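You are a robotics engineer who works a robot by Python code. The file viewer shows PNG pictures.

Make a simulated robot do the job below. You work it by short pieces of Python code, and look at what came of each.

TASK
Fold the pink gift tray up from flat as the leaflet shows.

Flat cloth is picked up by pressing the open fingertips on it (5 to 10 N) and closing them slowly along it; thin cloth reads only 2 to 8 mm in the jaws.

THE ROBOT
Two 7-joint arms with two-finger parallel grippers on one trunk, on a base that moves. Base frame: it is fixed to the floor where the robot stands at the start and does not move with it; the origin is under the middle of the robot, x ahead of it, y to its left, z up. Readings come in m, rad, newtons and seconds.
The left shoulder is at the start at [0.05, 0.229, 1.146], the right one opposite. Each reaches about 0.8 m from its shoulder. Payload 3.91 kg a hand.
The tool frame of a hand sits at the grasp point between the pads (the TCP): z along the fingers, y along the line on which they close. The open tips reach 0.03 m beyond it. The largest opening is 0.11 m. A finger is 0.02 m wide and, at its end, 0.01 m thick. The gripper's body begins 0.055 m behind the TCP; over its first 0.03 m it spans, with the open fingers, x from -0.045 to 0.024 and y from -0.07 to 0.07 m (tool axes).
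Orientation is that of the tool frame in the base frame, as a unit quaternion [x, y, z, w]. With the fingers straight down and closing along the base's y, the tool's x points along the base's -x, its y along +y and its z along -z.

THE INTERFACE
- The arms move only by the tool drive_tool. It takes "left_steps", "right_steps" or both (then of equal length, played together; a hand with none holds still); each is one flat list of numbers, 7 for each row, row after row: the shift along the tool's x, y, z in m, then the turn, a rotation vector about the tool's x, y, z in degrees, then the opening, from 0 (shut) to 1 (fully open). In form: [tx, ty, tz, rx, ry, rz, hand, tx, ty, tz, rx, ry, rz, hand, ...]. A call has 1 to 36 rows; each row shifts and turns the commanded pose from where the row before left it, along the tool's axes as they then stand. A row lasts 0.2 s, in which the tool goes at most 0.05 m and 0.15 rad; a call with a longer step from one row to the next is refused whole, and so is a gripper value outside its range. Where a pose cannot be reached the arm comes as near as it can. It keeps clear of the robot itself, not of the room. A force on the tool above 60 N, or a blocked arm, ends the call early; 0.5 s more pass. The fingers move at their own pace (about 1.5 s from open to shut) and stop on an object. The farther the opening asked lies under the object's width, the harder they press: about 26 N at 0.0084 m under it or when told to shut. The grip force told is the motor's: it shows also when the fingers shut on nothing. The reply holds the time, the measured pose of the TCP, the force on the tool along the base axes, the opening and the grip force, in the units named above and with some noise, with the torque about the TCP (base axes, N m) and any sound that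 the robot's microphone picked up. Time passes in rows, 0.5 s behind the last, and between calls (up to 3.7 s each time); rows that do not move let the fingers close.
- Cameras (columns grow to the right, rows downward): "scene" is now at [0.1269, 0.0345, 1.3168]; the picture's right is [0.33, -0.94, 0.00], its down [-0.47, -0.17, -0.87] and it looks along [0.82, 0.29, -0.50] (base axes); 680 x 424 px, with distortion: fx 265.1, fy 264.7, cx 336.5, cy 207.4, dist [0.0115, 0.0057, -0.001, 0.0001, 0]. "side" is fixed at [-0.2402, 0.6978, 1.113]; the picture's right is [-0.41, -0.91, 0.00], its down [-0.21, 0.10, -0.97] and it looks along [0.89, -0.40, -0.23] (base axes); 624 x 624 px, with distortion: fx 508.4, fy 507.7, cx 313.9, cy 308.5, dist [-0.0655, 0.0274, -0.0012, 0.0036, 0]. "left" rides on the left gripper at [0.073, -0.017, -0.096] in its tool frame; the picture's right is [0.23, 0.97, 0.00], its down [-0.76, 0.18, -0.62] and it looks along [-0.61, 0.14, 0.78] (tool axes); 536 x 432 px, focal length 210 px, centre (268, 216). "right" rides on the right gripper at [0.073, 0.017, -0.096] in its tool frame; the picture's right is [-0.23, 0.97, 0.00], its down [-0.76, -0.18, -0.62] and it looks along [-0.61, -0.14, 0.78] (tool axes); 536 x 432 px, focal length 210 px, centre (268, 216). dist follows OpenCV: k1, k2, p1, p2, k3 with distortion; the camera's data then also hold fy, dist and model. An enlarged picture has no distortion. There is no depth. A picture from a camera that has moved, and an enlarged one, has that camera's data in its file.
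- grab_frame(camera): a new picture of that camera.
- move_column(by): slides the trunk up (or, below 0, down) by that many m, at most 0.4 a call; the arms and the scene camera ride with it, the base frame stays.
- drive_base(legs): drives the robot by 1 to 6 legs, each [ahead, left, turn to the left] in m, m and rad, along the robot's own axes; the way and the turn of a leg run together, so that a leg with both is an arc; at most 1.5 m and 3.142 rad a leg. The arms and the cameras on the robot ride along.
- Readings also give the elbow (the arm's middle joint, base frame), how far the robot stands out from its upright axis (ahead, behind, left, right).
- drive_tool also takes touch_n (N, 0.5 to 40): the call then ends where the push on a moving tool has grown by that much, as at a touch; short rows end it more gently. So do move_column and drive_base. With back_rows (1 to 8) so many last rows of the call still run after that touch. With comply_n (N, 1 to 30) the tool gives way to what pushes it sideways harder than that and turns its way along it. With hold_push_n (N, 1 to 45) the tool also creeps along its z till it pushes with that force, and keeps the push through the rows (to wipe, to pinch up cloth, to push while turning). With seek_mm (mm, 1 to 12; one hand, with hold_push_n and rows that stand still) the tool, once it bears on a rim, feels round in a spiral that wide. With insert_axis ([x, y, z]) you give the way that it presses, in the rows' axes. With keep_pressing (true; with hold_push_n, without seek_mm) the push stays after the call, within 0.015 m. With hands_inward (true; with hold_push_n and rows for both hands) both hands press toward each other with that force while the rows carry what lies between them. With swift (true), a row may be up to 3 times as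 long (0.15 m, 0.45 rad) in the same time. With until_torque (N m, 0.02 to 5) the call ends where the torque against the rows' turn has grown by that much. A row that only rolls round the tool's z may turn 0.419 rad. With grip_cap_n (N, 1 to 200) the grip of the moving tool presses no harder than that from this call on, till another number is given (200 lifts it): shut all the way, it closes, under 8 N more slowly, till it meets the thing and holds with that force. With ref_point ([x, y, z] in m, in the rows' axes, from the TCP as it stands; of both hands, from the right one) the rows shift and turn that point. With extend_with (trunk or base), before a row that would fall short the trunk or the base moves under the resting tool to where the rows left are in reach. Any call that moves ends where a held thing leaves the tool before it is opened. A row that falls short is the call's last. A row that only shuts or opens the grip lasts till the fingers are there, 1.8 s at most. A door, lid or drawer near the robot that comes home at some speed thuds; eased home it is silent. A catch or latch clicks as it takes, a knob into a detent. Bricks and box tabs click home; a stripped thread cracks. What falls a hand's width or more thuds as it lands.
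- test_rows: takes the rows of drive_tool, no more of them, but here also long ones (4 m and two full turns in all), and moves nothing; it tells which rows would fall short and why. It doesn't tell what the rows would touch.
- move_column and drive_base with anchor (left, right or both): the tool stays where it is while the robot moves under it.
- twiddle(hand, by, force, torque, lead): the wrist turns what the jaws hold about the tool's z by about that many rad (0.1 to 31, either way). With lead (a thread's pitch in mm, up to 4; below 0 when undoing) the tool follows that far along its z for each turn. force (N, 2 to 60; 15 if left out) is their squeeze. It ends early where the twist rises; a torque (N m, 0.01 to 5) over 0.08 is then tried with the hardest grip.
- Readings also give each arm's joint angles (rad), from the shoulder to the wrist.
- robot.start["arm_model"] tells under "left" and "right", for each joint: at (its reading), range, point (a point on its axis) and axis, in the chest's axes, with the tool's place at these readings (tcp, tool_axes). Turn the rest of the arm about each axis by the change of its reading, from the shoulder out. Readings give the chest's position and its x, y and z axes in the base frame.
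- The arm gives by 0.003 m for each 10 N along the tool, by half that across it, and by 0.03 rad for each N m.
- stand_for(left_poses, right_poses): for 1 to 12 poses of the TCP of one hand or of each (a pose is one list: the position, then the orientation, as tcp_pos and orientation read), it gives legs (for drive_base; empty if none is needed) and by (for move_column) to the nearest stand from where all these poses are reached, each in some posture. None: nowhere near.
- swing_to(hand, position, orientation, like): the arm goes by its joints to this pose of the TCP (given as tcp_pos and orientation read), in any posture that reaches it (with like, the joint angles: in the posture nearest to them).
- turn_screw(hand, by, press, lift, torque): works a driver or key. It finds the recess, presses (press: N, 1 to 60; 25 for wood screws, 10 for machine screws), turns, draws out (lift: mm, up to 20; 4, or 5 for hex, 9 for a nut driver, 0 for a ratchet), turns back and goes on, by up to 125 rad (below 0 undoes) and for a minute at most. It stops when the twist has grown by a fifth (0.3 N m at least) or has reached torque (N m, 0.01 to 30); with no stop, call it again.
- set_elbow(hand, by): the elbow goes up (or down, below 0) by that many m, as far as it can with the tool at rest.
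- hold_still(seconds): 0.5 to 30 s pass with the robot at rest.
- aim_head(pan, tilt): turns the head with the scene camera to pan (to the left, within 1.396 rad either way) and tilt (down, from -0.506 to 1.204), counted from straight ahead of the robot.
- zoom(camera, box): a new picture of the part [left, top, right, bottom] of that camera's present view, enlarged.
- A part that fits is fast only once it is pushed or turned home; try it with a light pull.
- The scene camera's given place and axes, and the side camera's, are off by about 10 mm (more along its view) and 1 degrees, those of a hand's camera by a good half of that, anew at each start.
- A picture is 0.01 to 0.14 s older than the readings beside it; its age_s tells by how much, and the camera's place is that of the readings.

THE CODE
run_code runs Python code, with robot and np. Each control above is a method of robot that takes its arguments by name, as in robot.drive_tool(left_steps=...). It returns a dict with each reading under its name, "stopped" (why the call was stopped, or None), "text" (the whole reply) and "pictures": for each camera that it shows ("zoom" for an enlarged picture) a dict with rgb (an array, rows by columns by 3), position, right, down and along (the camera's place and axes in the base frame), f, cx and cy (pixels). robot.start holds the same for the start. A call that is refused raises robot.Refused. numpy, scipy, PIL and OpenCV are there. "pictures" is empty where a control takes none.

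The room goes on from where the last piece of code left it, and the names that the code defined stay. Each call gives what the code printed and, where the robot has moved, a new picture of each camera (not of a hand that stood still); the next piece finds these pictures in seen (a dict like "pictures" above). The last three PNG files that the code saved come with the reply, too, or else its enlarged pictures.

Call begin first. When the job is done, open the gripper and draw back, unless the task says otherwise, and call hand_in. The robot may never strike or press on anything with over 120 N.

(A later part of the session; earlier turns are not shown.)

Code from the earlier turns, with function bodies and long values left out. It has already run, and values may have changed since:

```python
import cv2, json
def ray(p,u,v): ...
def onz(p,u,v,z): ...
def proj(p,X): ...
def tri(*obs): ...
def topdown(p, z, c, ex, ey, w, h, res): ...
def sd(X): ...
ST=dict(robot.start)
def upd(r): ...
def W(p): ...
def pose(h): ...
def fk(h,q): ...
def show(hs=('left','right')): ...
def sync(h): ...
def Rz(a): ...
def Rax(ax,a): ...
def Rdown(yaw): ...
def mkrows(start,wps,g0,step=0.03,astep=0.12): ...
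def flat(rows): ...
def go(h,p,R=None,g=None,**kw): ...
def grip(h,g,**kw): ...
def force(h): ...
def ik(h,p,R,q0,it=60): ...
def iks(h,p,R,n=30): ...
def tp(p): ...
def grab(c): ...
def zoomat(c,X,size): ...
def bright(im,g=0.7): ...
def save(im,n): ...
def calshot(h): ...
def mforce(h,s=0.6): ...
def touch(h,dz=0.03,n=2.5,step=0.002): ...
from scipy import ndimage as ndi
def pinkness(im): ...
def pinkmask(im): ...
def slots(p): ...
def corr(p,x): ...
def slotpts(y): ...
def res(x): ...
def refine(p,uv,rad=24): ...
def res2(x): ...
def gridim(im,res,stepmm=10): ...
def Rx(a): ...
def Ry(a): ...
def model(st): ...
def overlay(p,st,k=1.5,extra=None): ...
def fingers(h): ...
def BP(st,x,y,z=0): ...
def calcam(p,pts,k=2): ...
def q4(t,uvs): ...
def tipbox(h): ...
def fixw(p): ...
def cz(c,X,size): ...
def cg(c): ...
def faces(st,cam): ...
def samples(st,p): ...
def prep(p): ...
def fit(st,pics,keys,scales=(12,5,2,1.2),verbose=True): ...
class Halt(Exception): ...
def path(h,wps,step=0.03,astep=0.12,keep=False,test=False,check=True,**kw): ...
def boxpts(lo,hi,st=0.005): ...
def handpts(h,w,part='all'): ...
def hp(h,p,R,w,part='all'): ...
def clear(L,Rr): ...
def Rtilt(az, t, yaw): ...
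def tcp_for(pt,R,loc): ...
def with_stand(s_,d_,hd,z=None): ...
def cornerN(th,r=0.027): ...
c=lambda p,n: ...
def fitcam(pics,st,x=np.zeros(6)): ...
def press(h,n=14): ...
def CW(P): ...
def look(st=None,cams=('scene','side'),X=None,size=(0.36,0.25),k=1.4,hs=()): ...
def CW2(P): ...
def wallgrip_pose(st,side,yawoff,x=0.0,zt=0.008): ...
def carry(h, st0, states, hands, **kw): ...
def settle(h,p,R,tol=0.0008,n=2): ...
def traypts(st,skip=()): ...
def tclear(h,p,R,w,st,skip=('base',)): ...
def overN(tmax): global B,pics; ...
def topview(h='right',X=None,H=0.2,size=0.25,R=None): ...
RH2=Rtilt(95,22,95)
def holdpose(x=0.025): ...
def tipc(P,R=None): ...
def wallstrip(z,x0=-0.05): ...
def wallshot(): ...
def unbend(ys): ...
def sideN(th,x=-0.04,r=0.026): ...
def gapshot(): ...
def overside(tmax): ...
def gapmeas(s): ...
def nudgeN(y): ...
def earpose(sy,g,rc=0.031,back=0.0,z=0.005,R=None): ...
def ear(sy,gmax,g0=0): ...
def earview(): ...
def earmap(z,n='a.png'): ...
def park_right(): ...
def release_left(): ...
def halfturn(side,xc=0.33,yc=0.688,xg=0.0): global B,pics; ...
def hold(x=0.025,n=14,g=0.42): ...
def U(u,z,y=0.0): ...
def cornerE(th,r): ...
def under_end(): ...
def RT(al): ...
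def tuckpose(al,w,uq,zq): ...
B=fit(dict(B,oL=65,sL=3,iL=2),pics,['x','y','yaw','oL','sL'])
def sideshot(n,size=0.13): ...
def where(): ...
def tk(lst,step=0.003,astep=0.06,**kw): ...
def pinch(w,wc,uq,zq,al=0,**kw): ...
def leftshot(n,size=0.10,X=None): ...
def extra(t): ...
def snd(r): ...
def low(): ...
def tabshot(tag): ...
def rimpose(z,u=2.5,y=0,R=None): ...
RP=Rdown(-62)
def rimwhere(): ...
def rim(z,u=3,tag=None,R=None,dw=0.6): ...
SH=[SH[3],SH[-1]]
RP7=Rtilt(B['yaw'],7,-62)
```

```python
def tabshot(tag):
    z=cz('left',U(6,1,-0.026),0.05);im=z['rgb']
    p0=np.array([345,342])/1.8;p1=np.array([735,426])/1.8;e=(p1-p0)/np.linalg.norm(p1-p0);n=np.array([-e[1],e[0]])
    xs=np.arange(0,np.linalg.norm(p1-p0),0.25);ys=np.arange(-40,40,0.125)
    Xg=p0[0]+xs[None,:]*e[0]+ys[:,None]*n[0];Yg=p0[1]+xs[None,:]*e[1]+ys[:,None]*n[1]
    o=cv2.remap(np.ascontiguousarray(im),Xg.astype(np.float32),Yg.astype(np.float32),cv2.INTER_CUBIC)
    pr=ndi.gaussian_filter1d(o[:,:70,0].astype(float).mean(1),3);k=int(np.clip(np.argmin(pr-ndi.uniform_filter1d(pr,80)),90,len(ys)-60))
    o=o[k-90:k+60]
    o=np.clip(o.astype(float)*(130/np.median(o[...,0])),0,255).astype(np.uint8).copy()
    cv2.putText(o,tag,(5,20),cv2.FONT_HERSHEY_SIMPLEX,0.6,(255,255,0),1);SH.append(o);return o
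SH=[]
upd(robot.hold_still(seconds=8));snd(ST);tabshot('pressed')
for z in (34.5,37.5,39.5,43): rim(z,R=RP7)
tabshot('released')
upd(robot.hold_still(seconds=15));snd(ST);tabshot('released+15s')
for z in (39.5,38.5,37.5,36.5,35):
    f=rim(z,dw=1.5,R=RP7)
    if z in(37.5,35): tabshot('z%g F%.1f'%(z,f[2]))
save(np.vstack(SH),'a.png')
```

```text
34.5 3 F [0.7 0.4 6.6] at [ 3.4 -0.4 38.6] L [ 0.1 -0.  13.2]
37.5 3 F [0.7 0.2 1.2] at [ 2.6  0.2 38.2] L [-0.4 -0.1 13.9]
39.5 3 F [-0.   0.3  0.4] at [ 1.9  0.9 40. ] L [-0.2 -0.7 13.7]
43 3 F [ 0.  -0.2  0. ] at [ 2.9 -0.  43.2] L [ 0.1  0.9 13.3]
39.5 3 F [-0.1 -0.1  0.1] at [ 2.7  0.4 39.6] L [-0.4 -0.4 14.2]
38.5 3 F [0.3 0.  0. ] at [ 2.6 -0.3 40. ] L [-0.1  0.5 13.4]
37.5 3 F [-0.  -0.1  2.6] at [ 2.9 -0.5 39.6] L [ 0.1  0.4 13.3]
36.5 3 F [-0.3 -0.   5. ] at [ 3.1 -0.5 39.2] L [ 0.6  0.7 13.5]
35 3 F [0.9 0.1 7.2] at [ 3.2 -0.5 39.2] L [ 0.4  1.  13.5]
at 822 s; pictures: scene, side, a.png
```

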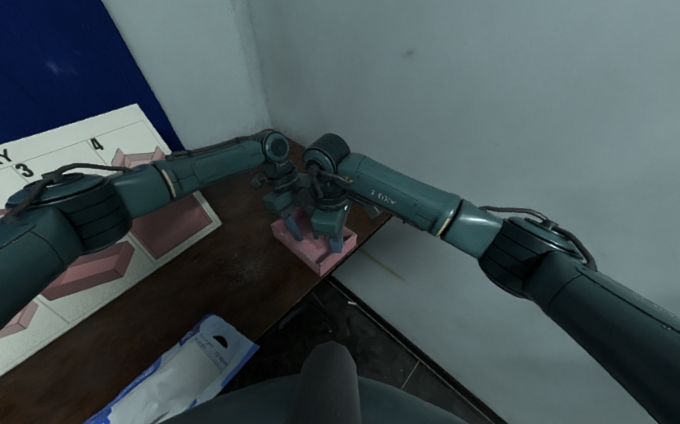

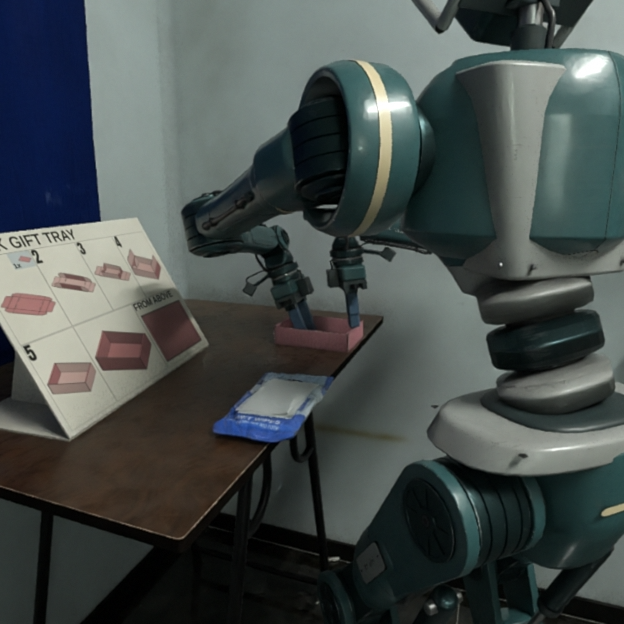

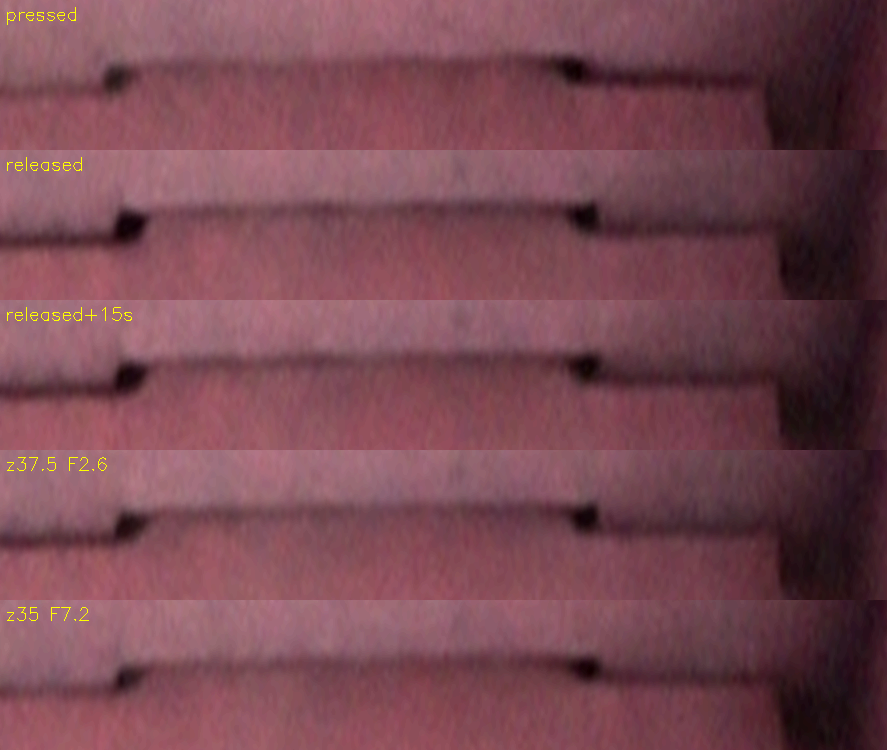

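```python
for z in (38,43): rim(z,R=RP7)
tabshot('final')
go('right',*rimpose(60,-5,R=RP),keep=True,step=0.008)
leftshot('a.png')
release_left()
RV=Rtilt(-90,30,-70);PVW=np.array([0.335,0.635,0.865])
print(clear((*pose('left'),0.03),(PVW,RV,0.08)))
path('right',[(PVW,RV,0.7)],keep=True,test=True)
def UF(u,z,y=0.0): return BP(B,0.0805-u/1000.,y,z/1000.)
RL7=Rtilt(B['yaw']-180,7,B['yaw'])
def rimposeL(z,u=3,R=None):
    R=RL7 if R is None else R
    return tcp_for(UF(u,z),R,[0,0,0.03]),R
print(clear((*rimposeL(35),0.02),(PVW,RV,0.08)))
path('left',[(*rimposeL(70),0.1),(*rimposeL(30),0.1)],keep=True,test=True)
print(pose('left'))
```

```text
38 3 F [0.8 0.  1.1] at [ 2.5 -0.4 39.4] L [-1.   0.3 13.9]
43 3 F [-0.2  0.2 -0.6] at [ 1.9  0.1 43.7] L [-0.1  0.9 14.5]
(np.float64(0.039), array([0.372, 0.671, 0.851]), np.float64(0.409))
every row is in reach
(np.float64(0.051), array([0.342, 0.651, 0.943]), np.float64(0.409))
every row is in reach
(array([0.3331, 0.7253, 0.8804]), array([[-0.0813,  0.9962,  0.0299],
       [ 0.9252,  0.0866, -0.3695],
       [-0.3707, -0.0024, -0.9288]]))
at 827 s; pictures: scene, right, left, side, a.png
```

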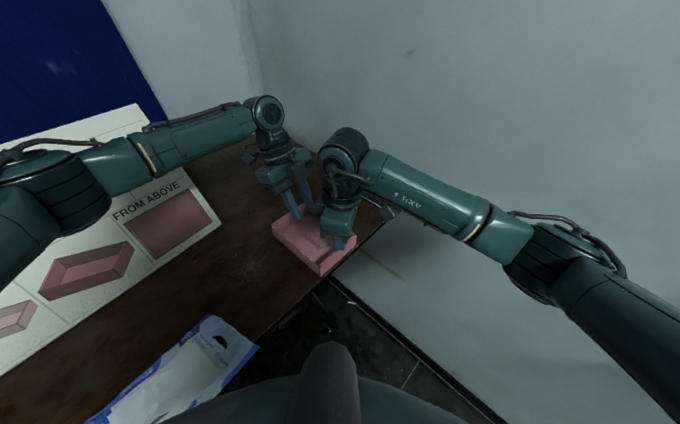

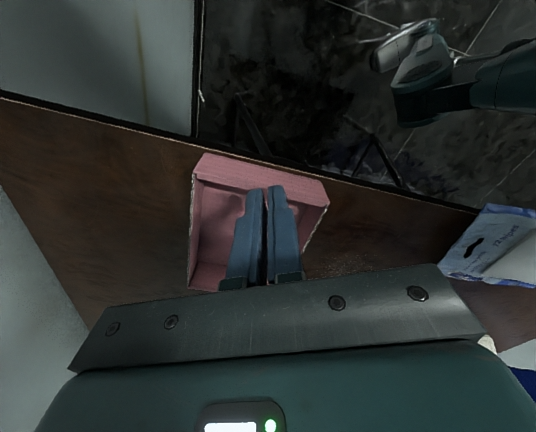

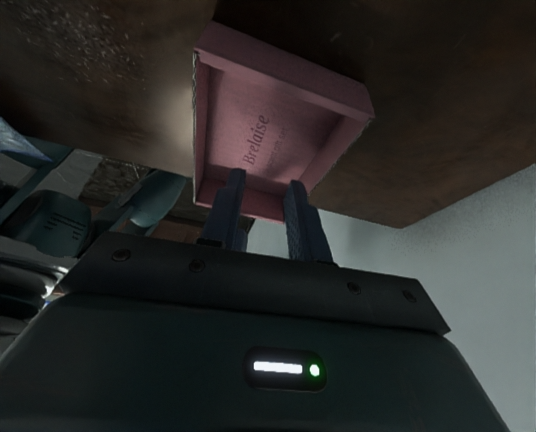

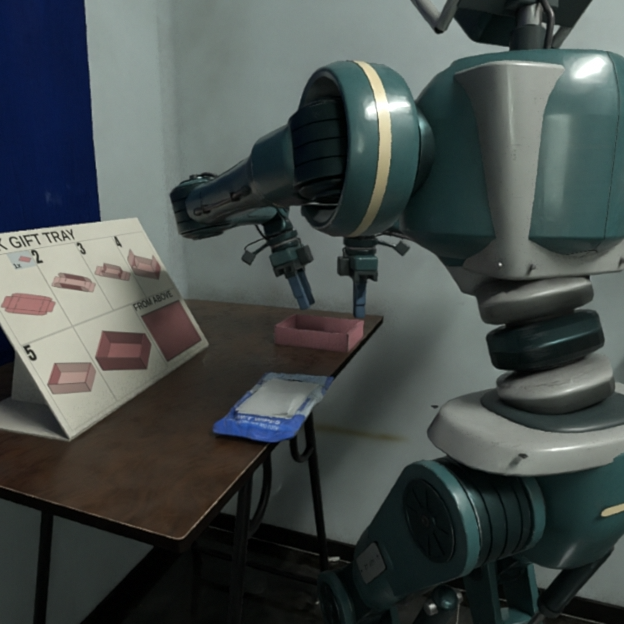

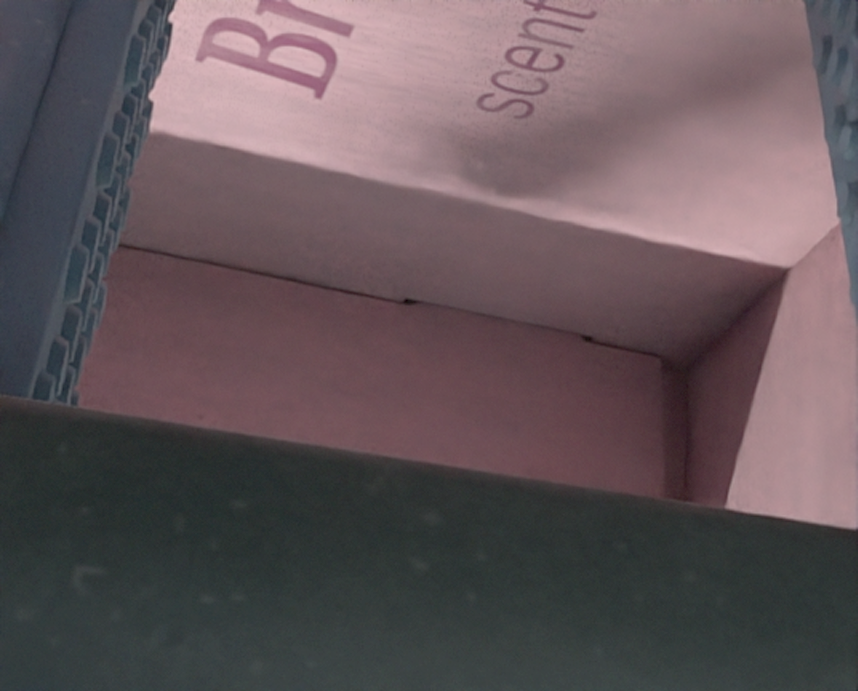

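```python
go('right',[0.335,0.59,0.885],Rtilt(-90,30,-70),0.03,keep=True,step=0.012)
path('left',[(*rimposeL(70),0.05),(*rimposeL(48),0.05,4)],keep=True,step=0.01);settle('left',*rimposeL(48))
go('right',PVW,RV,0.7,keep=True,step=0.012)
def rimwhereL():
    p,R=pose('left');d=Rz(B['yaw']).T@(p+R@[0,0,0.03]-UF(0,0))*1000*np.array([-1,1,1]);return d.round(1)
upd(robot.hold_still(seconds=0.6));print(rimwhereL(),force('left'),sd(np.array(ST['right_elbow'])))
def farshot(n,size=0.14,y=0):
    z=cz('right',UF(6,8,y),size);save(bright(cv2.resize(z['rgb'],None,fx=1.7,fy=1.7,interpolation=cv2.INTER_CUBIC),0.6),n);return z
farshot('a.png')
z=cz('side',UF(0,30),0.12);save(overlay(z,None,1.3,fingers('left')),'b.png')
```

```text
[ 1.8  0.1 49.3] [-0.0718 -0.0696 -0.7   ] [0.3752 0.2594 0.9264]
at 835 s; pictures: scene, right, left, side, a.png, b.png
```

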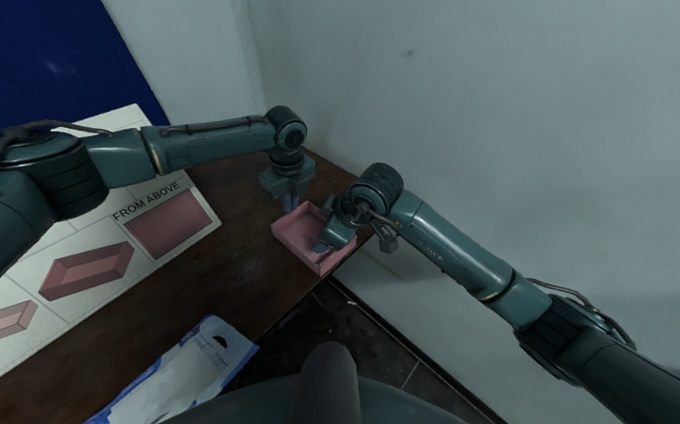

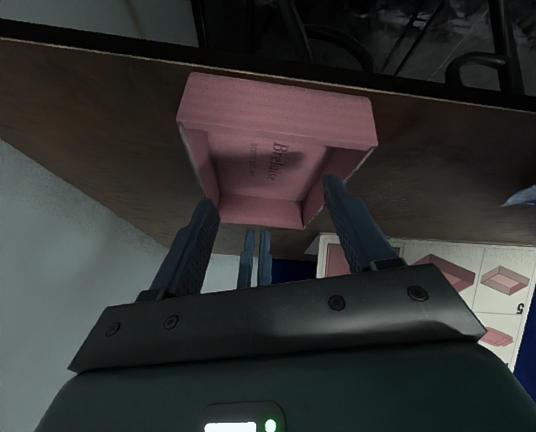

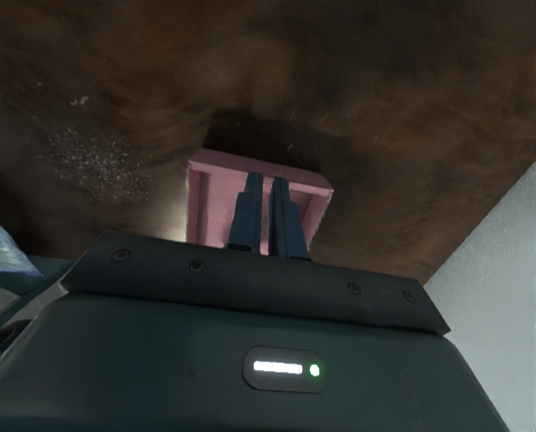

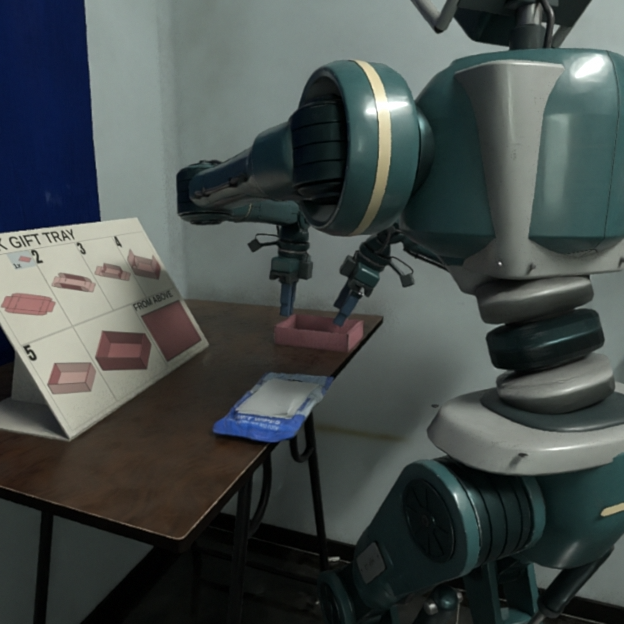

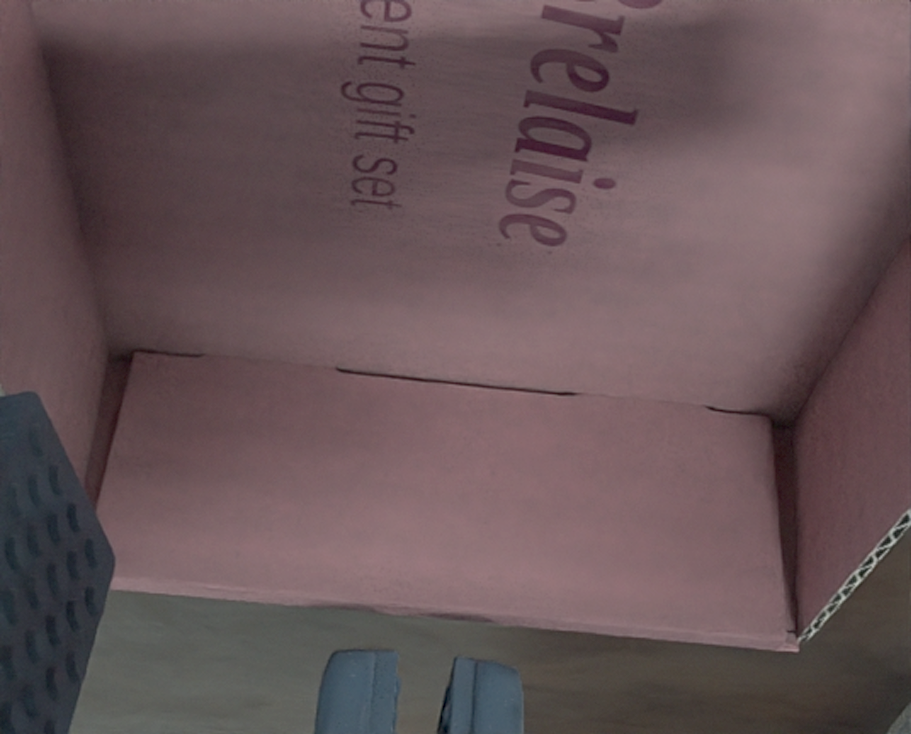

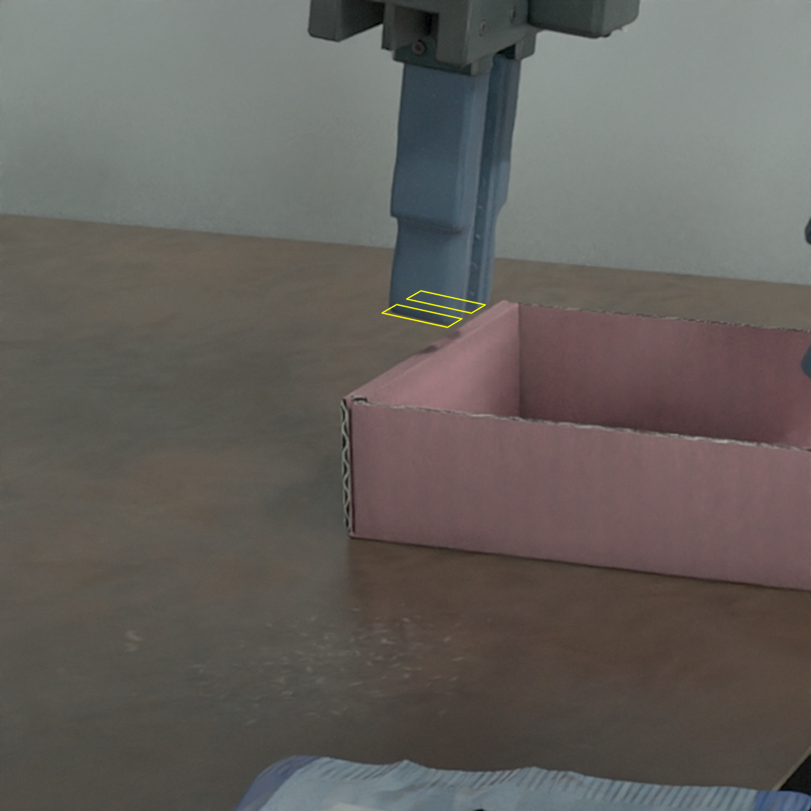

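```python
SH=[]
def ftab(tag):
    z=cz('right',UF(6,1,0.02),0.05);o=bright(z['rgb'],0.6);uv=proj(z,UF(6,0,0.02))[0];v=int(np.clip(uv[1],45,o.shape[0]-45))
    o=cv2.resize(np.ascontiguousarray(o[v-45:v+45]),None,fx=1.9,fy=1.9,interpolation=cv2.INTER_CUBIC)
    cv2.putText(o,tag,(5,20),cv2.FONT_HERSHEY_SIMPLEX,0.6,(255,255,0),1);SH.append(o)
def rimL(z,u=3,dw=0.6):
    go('left',*rimposeL(z,u),keep=True,step=0.001)
    f=mforce('left',dw);snd(ST);print(z,u,'F',f.round(1),'at',rimwhereL());return f
ftab('free')
for z in (43,41,39.5,38,36.5,35,33.5,32,30.5,29):
    f=rimL(z,3.3)
    if z in (38,35): ftab('z%g F%.1f'%(z,f[2]))
    if f[2]>13 or np.hypot(f[0],f[1])>3.5: break
ftab('z%g F%.1f'%(z,f[2]))
save(np.vstack(SH),'a.png');zz_=cz('side',UF(0,30),0.12);save(overlay(zz_,None,1.3,fingers('left')),'b.png')
```

```text
43 3.3 F [-0.1  0.4  0.1] at [ 2.6 -1.3 44.5]
41 3.3 F [ 0.3 -0.4  0.3] at [ 2.8 -1.2 41.6]
39.5 3.3 F [-0.2 -0.2  0.1] at [ 3.  -2.3 39.5]
38 3.3 F [0.1 0.  0.3] at [ 3.7 -1.  39.7]
  >> ['heard: click, click']
36.5 3.3 F [-0.6 -0.2  2.3] at [ 2.7 -1.8 38.4]
35 3.3 F [-2.4 -0.3  6.4] at [ 2.7 -2.1 38.2]
33.5 3.3 F [-1.7 -0.5  8. ] at [ 3.  -2.1 38.1]
32 3.3 F [-1.9 -1.   9.7] at [ 2.3 -2.1 37.6]
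30.5 3.3 F [-2.4 -0.8 11.5] at [ 2.5 -2.2 37.5]
29 3.3 F [-3.1  0.1 13.6] at [ 2.6 -2.3 37.5]
at 848 s; pictures: scene, left, side, a.png, b.png
```

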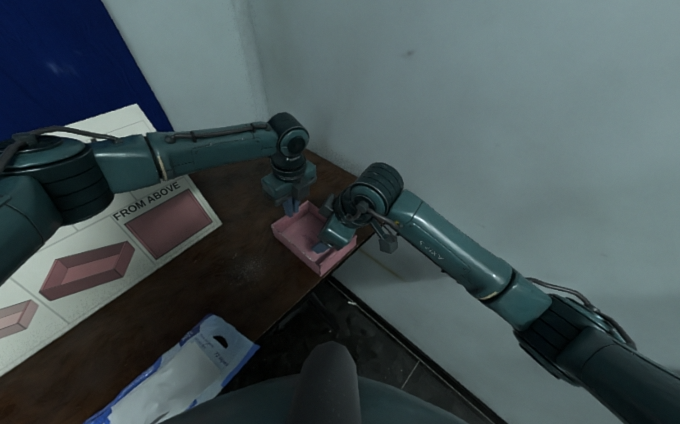

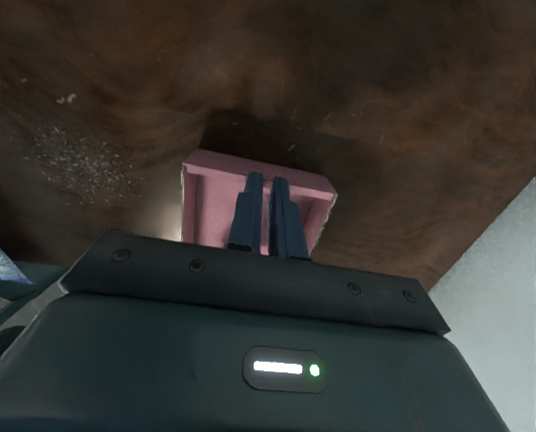

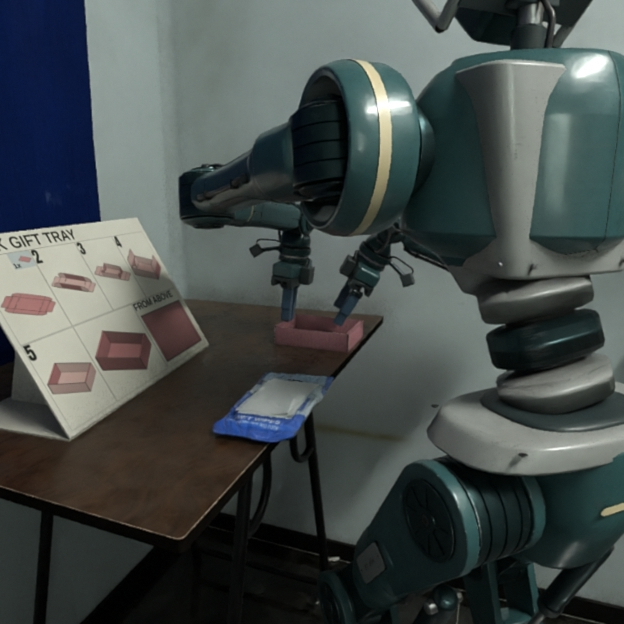

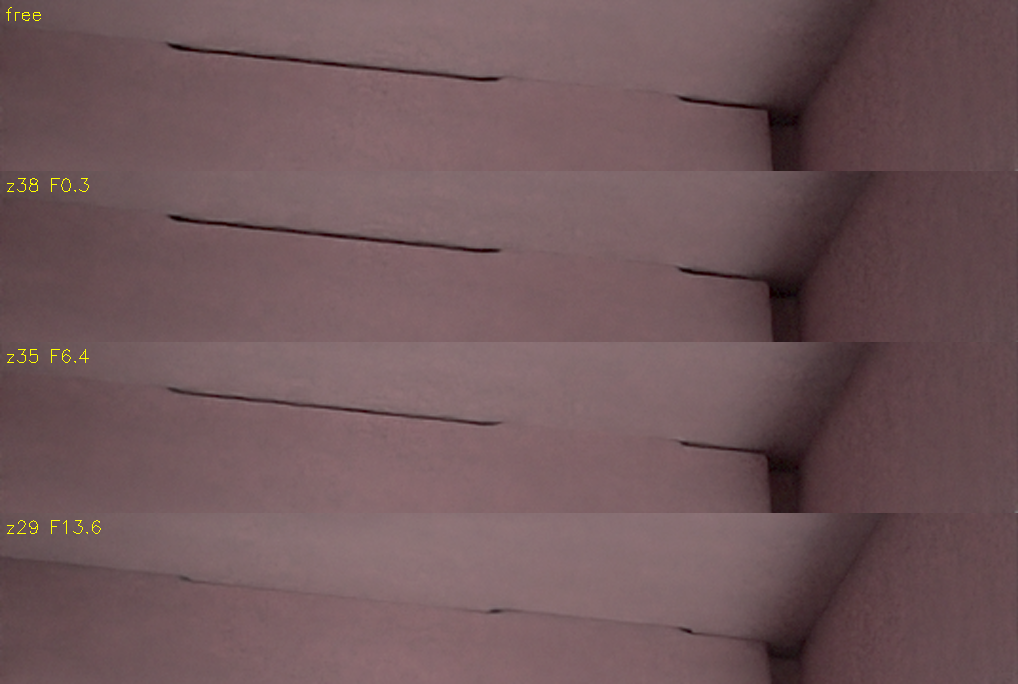

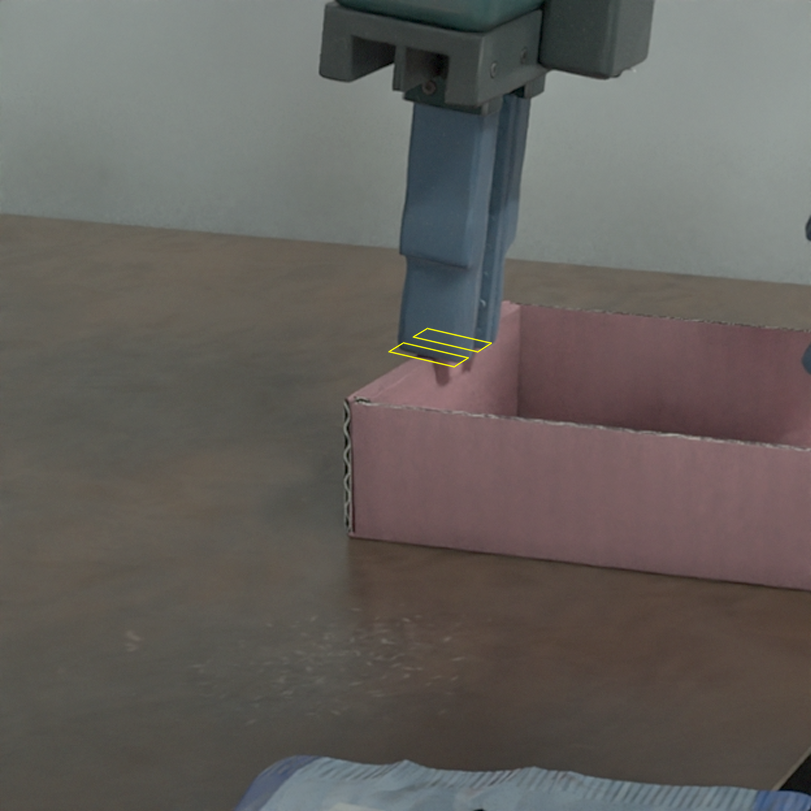

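```python
SH=[SH[0],SH[-1]]
upd(robot.hold_still(seconds=15));snd(ST)
for z in (32,35,38,43): rimL(z,3.3)
ftab('released')
upd(robot.hold_still(seconds=15));snd(ST);ftab('released+15s')
for z in (39,37.5,36.5,35): f=rimL(z,3.3,dw=1.5)
ftab('z%g F%.1f'%(z,f[2]))
for z in (38,44): rimL(z,3.3)
ftab('released again')
save(np.vstack(SH),'a.png');farshot('b.png')
```

```text
32 3.3 F [-0.1 -0.3  7.4] at [ 3.4 -2.6 37.1]
35 3.3 F [ 1.4 -0.4  2.7] at [ 3.4 -1.  38.4]
38 3.3 F [-0.1 -0.1  0.4] at [ 4.7 -2.5 40.6]
43 3.3 F [-0.2 -0.   0.4] at [ 2.6 -0.6 44.3]
39 3.3 F [0.  0.1 0. ] at [ 2.2 -2.1 41.5]
37.5 3.3 F [-0.  -0.1  0.1] at [ 2.9 -0.8 40. ]
36.5 3.3 F [-0.3  0.1  0.7] at [ 3.3 -1.7 37.8]
35 3.3 F [0.  0.1 2.4] at [ 3.5 -1.7 37.7]
38 3.3 F [-0.1 -0.2 -0. ] at [ 2.2 -1.4 41.7]
44 3.3 F [-0.1 -0.3 -0.2] at [ 4.4 -1.2 46.6]
at 897 s; pictures: scene, left, side, a.png, b.png
```

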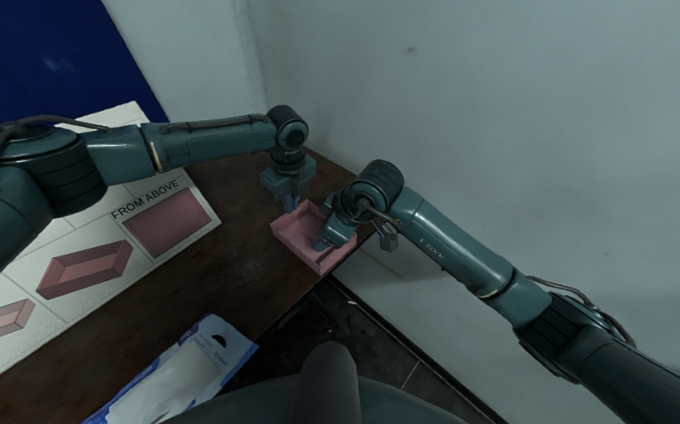

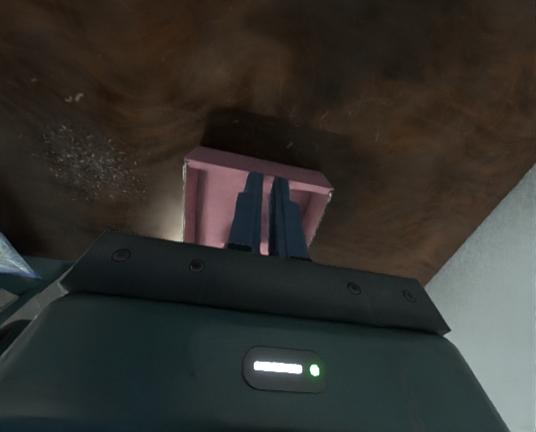

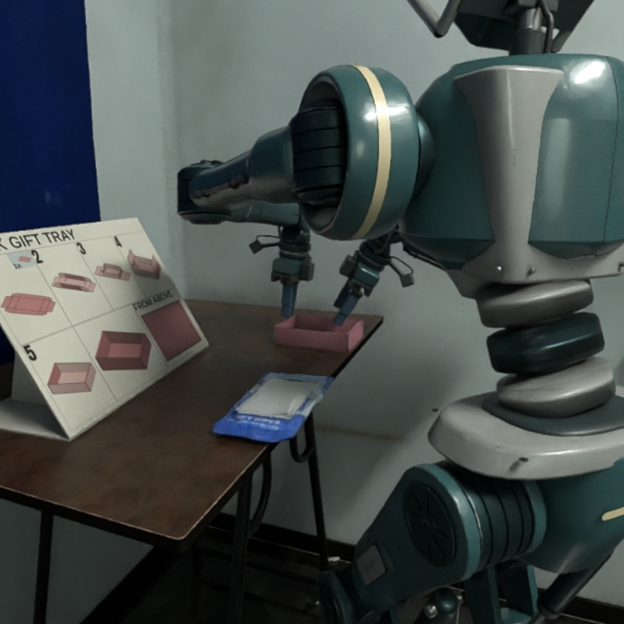

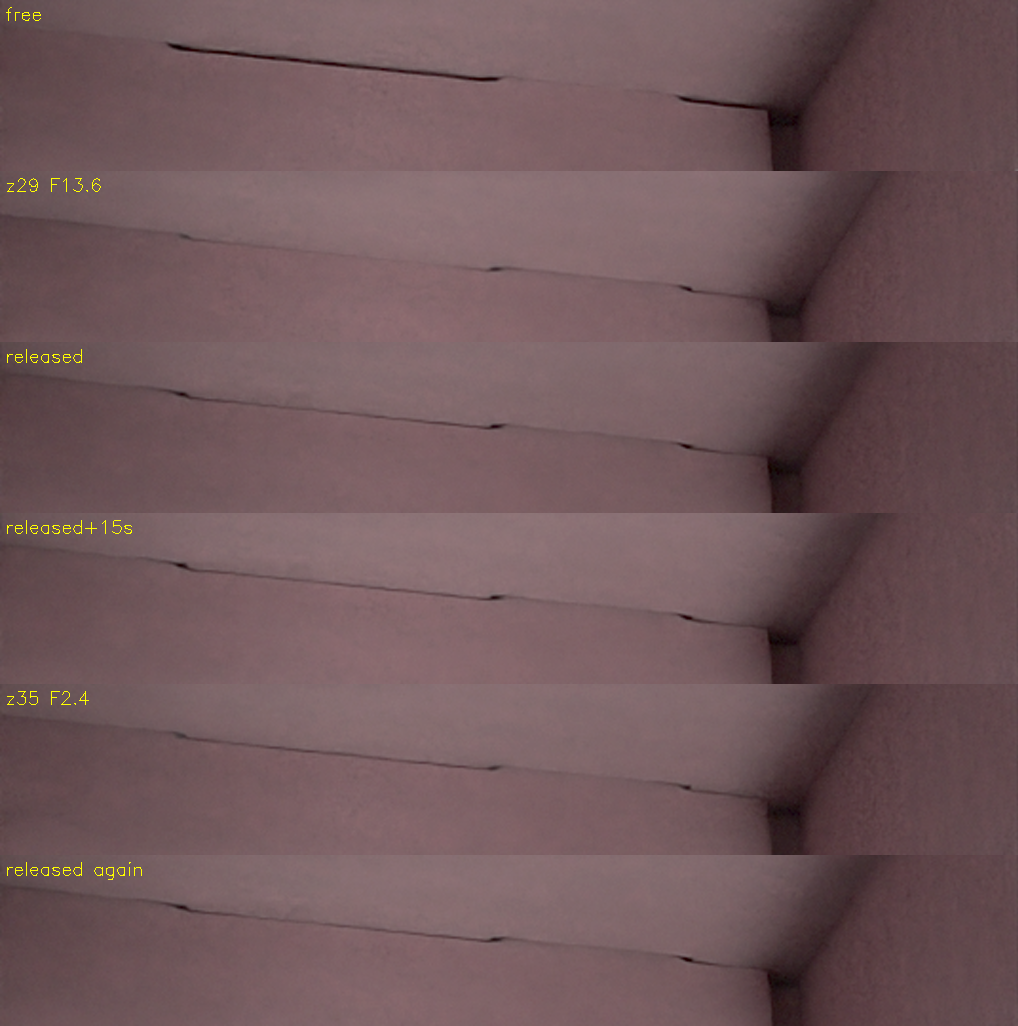

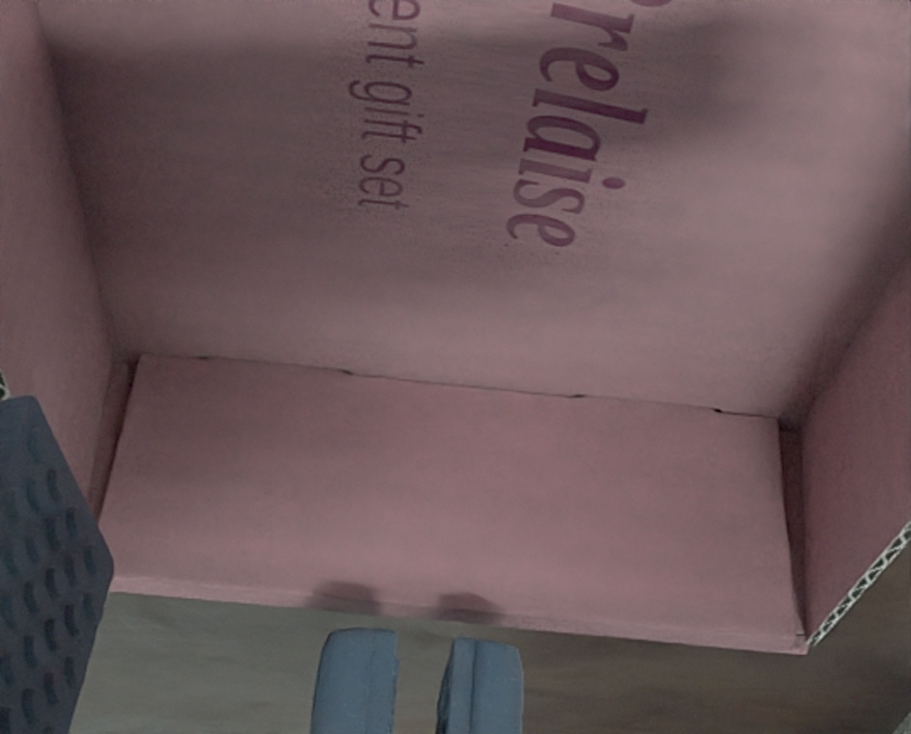

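```python
go('left',*rimposeL(90),keep=True,step=0.012)
go('left',[0.27,0.77,0.95],RH2,0.6,keep=True,step=0.02)
RS=Rtilt(-90,30,-90)
def pushpose(u,z=16): return tcp_for(U(u,z),RS,[-0.01,0,0.03]),RS
print(RS,pushpose(-15))
r=path('right',[(PVW+[0,-0.075,0.01],RV,0.55),(*pushpose(-20,50),0.55),(*pushpose(-15,20),0.55),(*pushpose(45,20),0.55)],keep=True,test=True)
```

```text
[[ 0.    -1.    -0.   ]
 [-0.866 -0.     0.5  ]
 [-0.5   -0.    -0.866]] (array([0.3312, 0.568 , 0.8182]), array([[ 0.   , -1.   , -0.   ],
       [-0.866, -0.   ,  0.5  ],
       [-0.5  , -0.   , -0.866]]))
every row is in reach
at 899 s; pictures: scene, left, side
```

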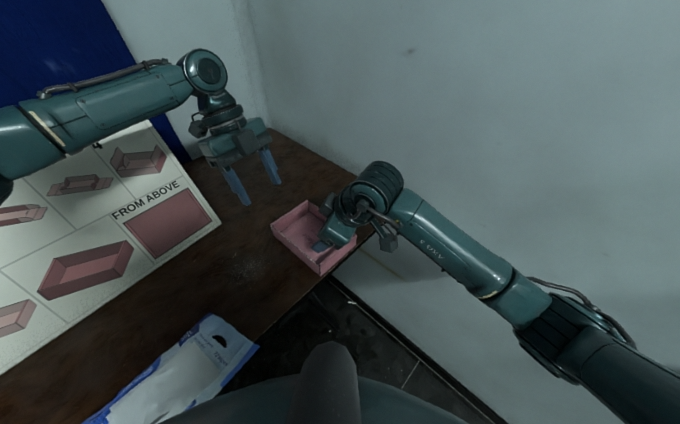

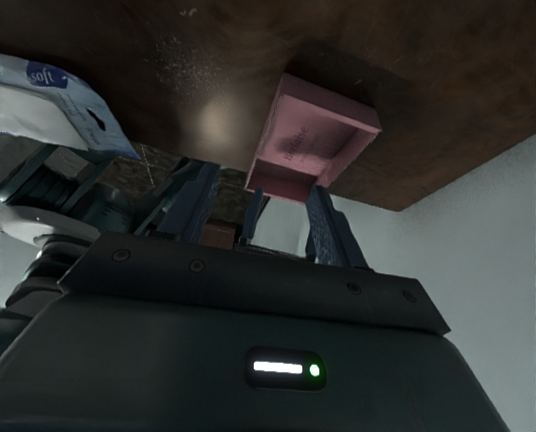

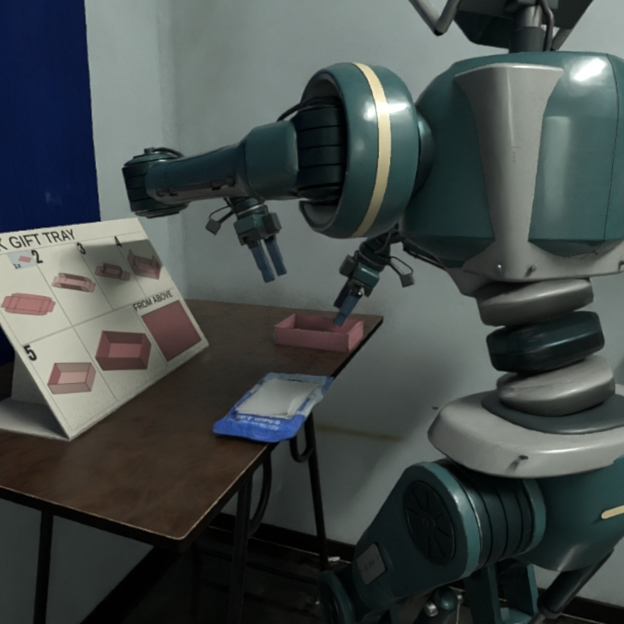

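```python
path('right',[(PVW+[0,0,0.02],RV,0.55),(PVW+[0,-0.075,0.02],RV,0.55),(*pushpose(-20,50),0.55),(*pushpose(-15,20),0.55)],keep=True,step=0.012)
settle('right',*pushpose(-15,20));print(pose('right')[0],force('right').round(1),sd(np.array(ST['right_elbow'])))
r=go('right',*pushpose(43,20),keep=True,step=0.003,touch_n=4);print(force('right').round(1))
go('right',*pushpose(25,22),keep=True,step=0.006)
go('right',*pushpose(0,90),keep=True,step=0.015)
B.update(y=B['y']+0.045,oL=90,sL=90,iL=90,oR=90,sR=90,iR=90)
pics=look(None,size=(0.30,0.26));B=fit(B,pics,['x','y','yaw']);print(B)
```

```text
[0.3306 0.5696 0.8227] [-0.5 -0.1 -0.6] [0.2795 0.2106 0.8506]
[-0.1  0.6  0. ]
{'x': 0.3301, 'y': 0.7298, 'yaw': 89.6, 'wN': 88.7, 'wP': 90.0, 'eRP': 90.0, 'eRN': 90.0, 'eLN': 90.0, 'eLP': 90.0, 'oL': 90.0, 'sL': 90.0, 'iL': 90.0, 'oR': 90.0, 'sR': 90.0, 'iR': 90.0} med 1.32 n 381
{'x': np.float64(0.3300704672322793), 'y': np.float64(0.7298176015176715), 'yaw': np.float64(89.63311042867294), 'wN': 88.7, 'wP': 90, 'eRP': 90, 'eRN': 90, 'eLN': 90, 'eLP': 90, 'oL': 90, 'sL': 90, 'iL': 90, 'oR': 90, 'sR': 90, 'iR': 90}
at 912 s; pictures: scene, right, side, a.png, b.png
```

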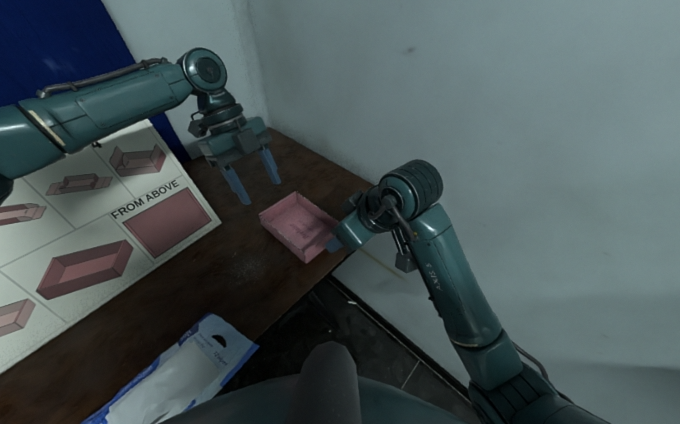

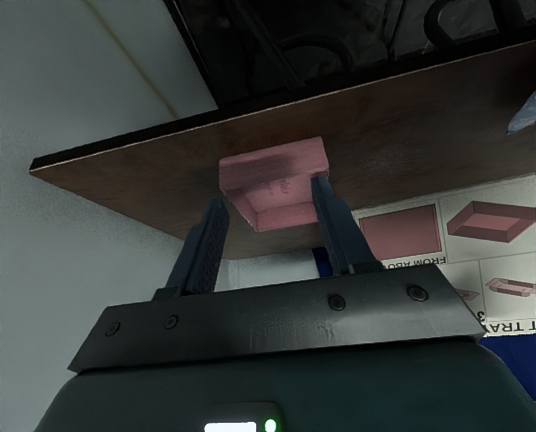

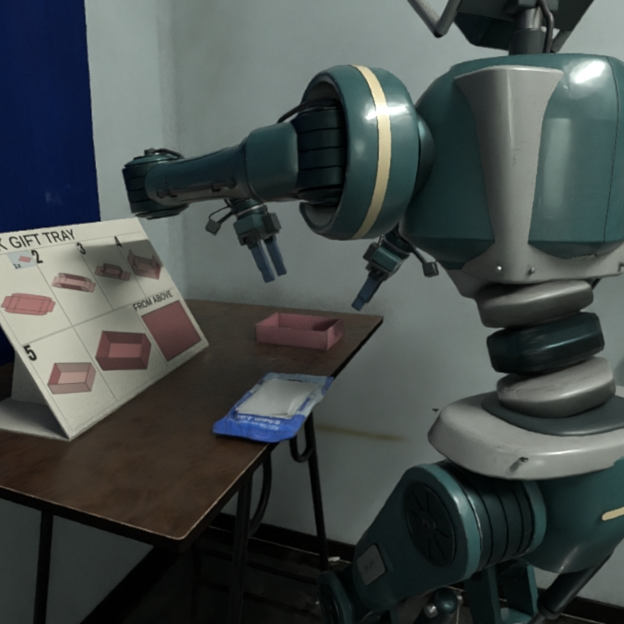

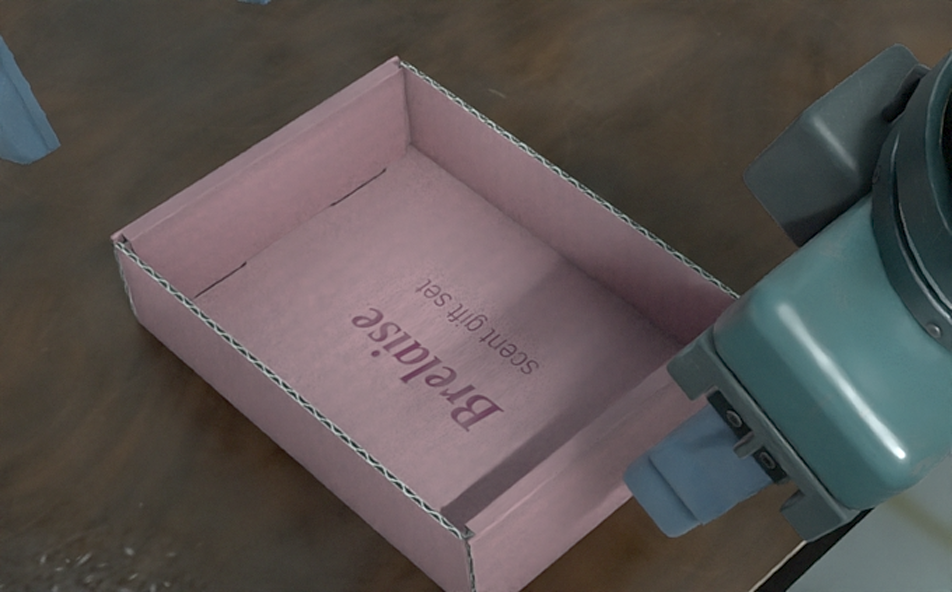

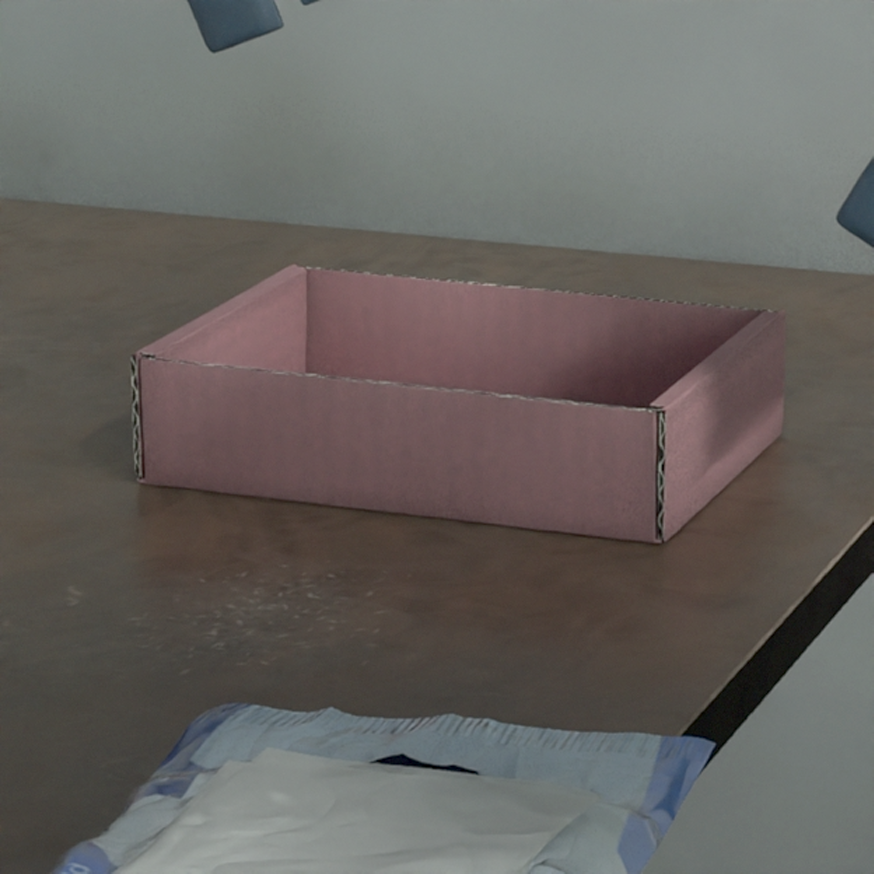

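```python
go('right',[0.33,0.66,0.875],RS,0.9,keep=True,step=0.012)
upd(robot.hold_still(seconds=0.6));z=farshot('a.png',0.16)
go('right',[0.33,0.56,0.90],RS,1.0,keep=True,step=0.02)
go('left',[0.325,0.775,0.872],Rtilt(90,28,90),0.9,keep=True,step=0.015)
upd(robot.hold_still(seconds=0.6))
z=cz('left',U(6,8,0),0.16);save(bright(cv2.resize(z['rgb'],None,fx=1.7,fy=1.7,interpolation=cv2.INTER_CUBIC),0.6),'b.png')
z=robot.zoom(camera='side',box=[0,205,240,445])['pictures']['zoom'];save(bright(cv2.resize(z['rgb'],None,fx=1.5,fy=1.5,interpolation=cv2.INTER_CUBIC),0.7),'c.png')
```

```text
at 918 s; pictures: scene, right, left, side, a.png, b.png, c.png
```

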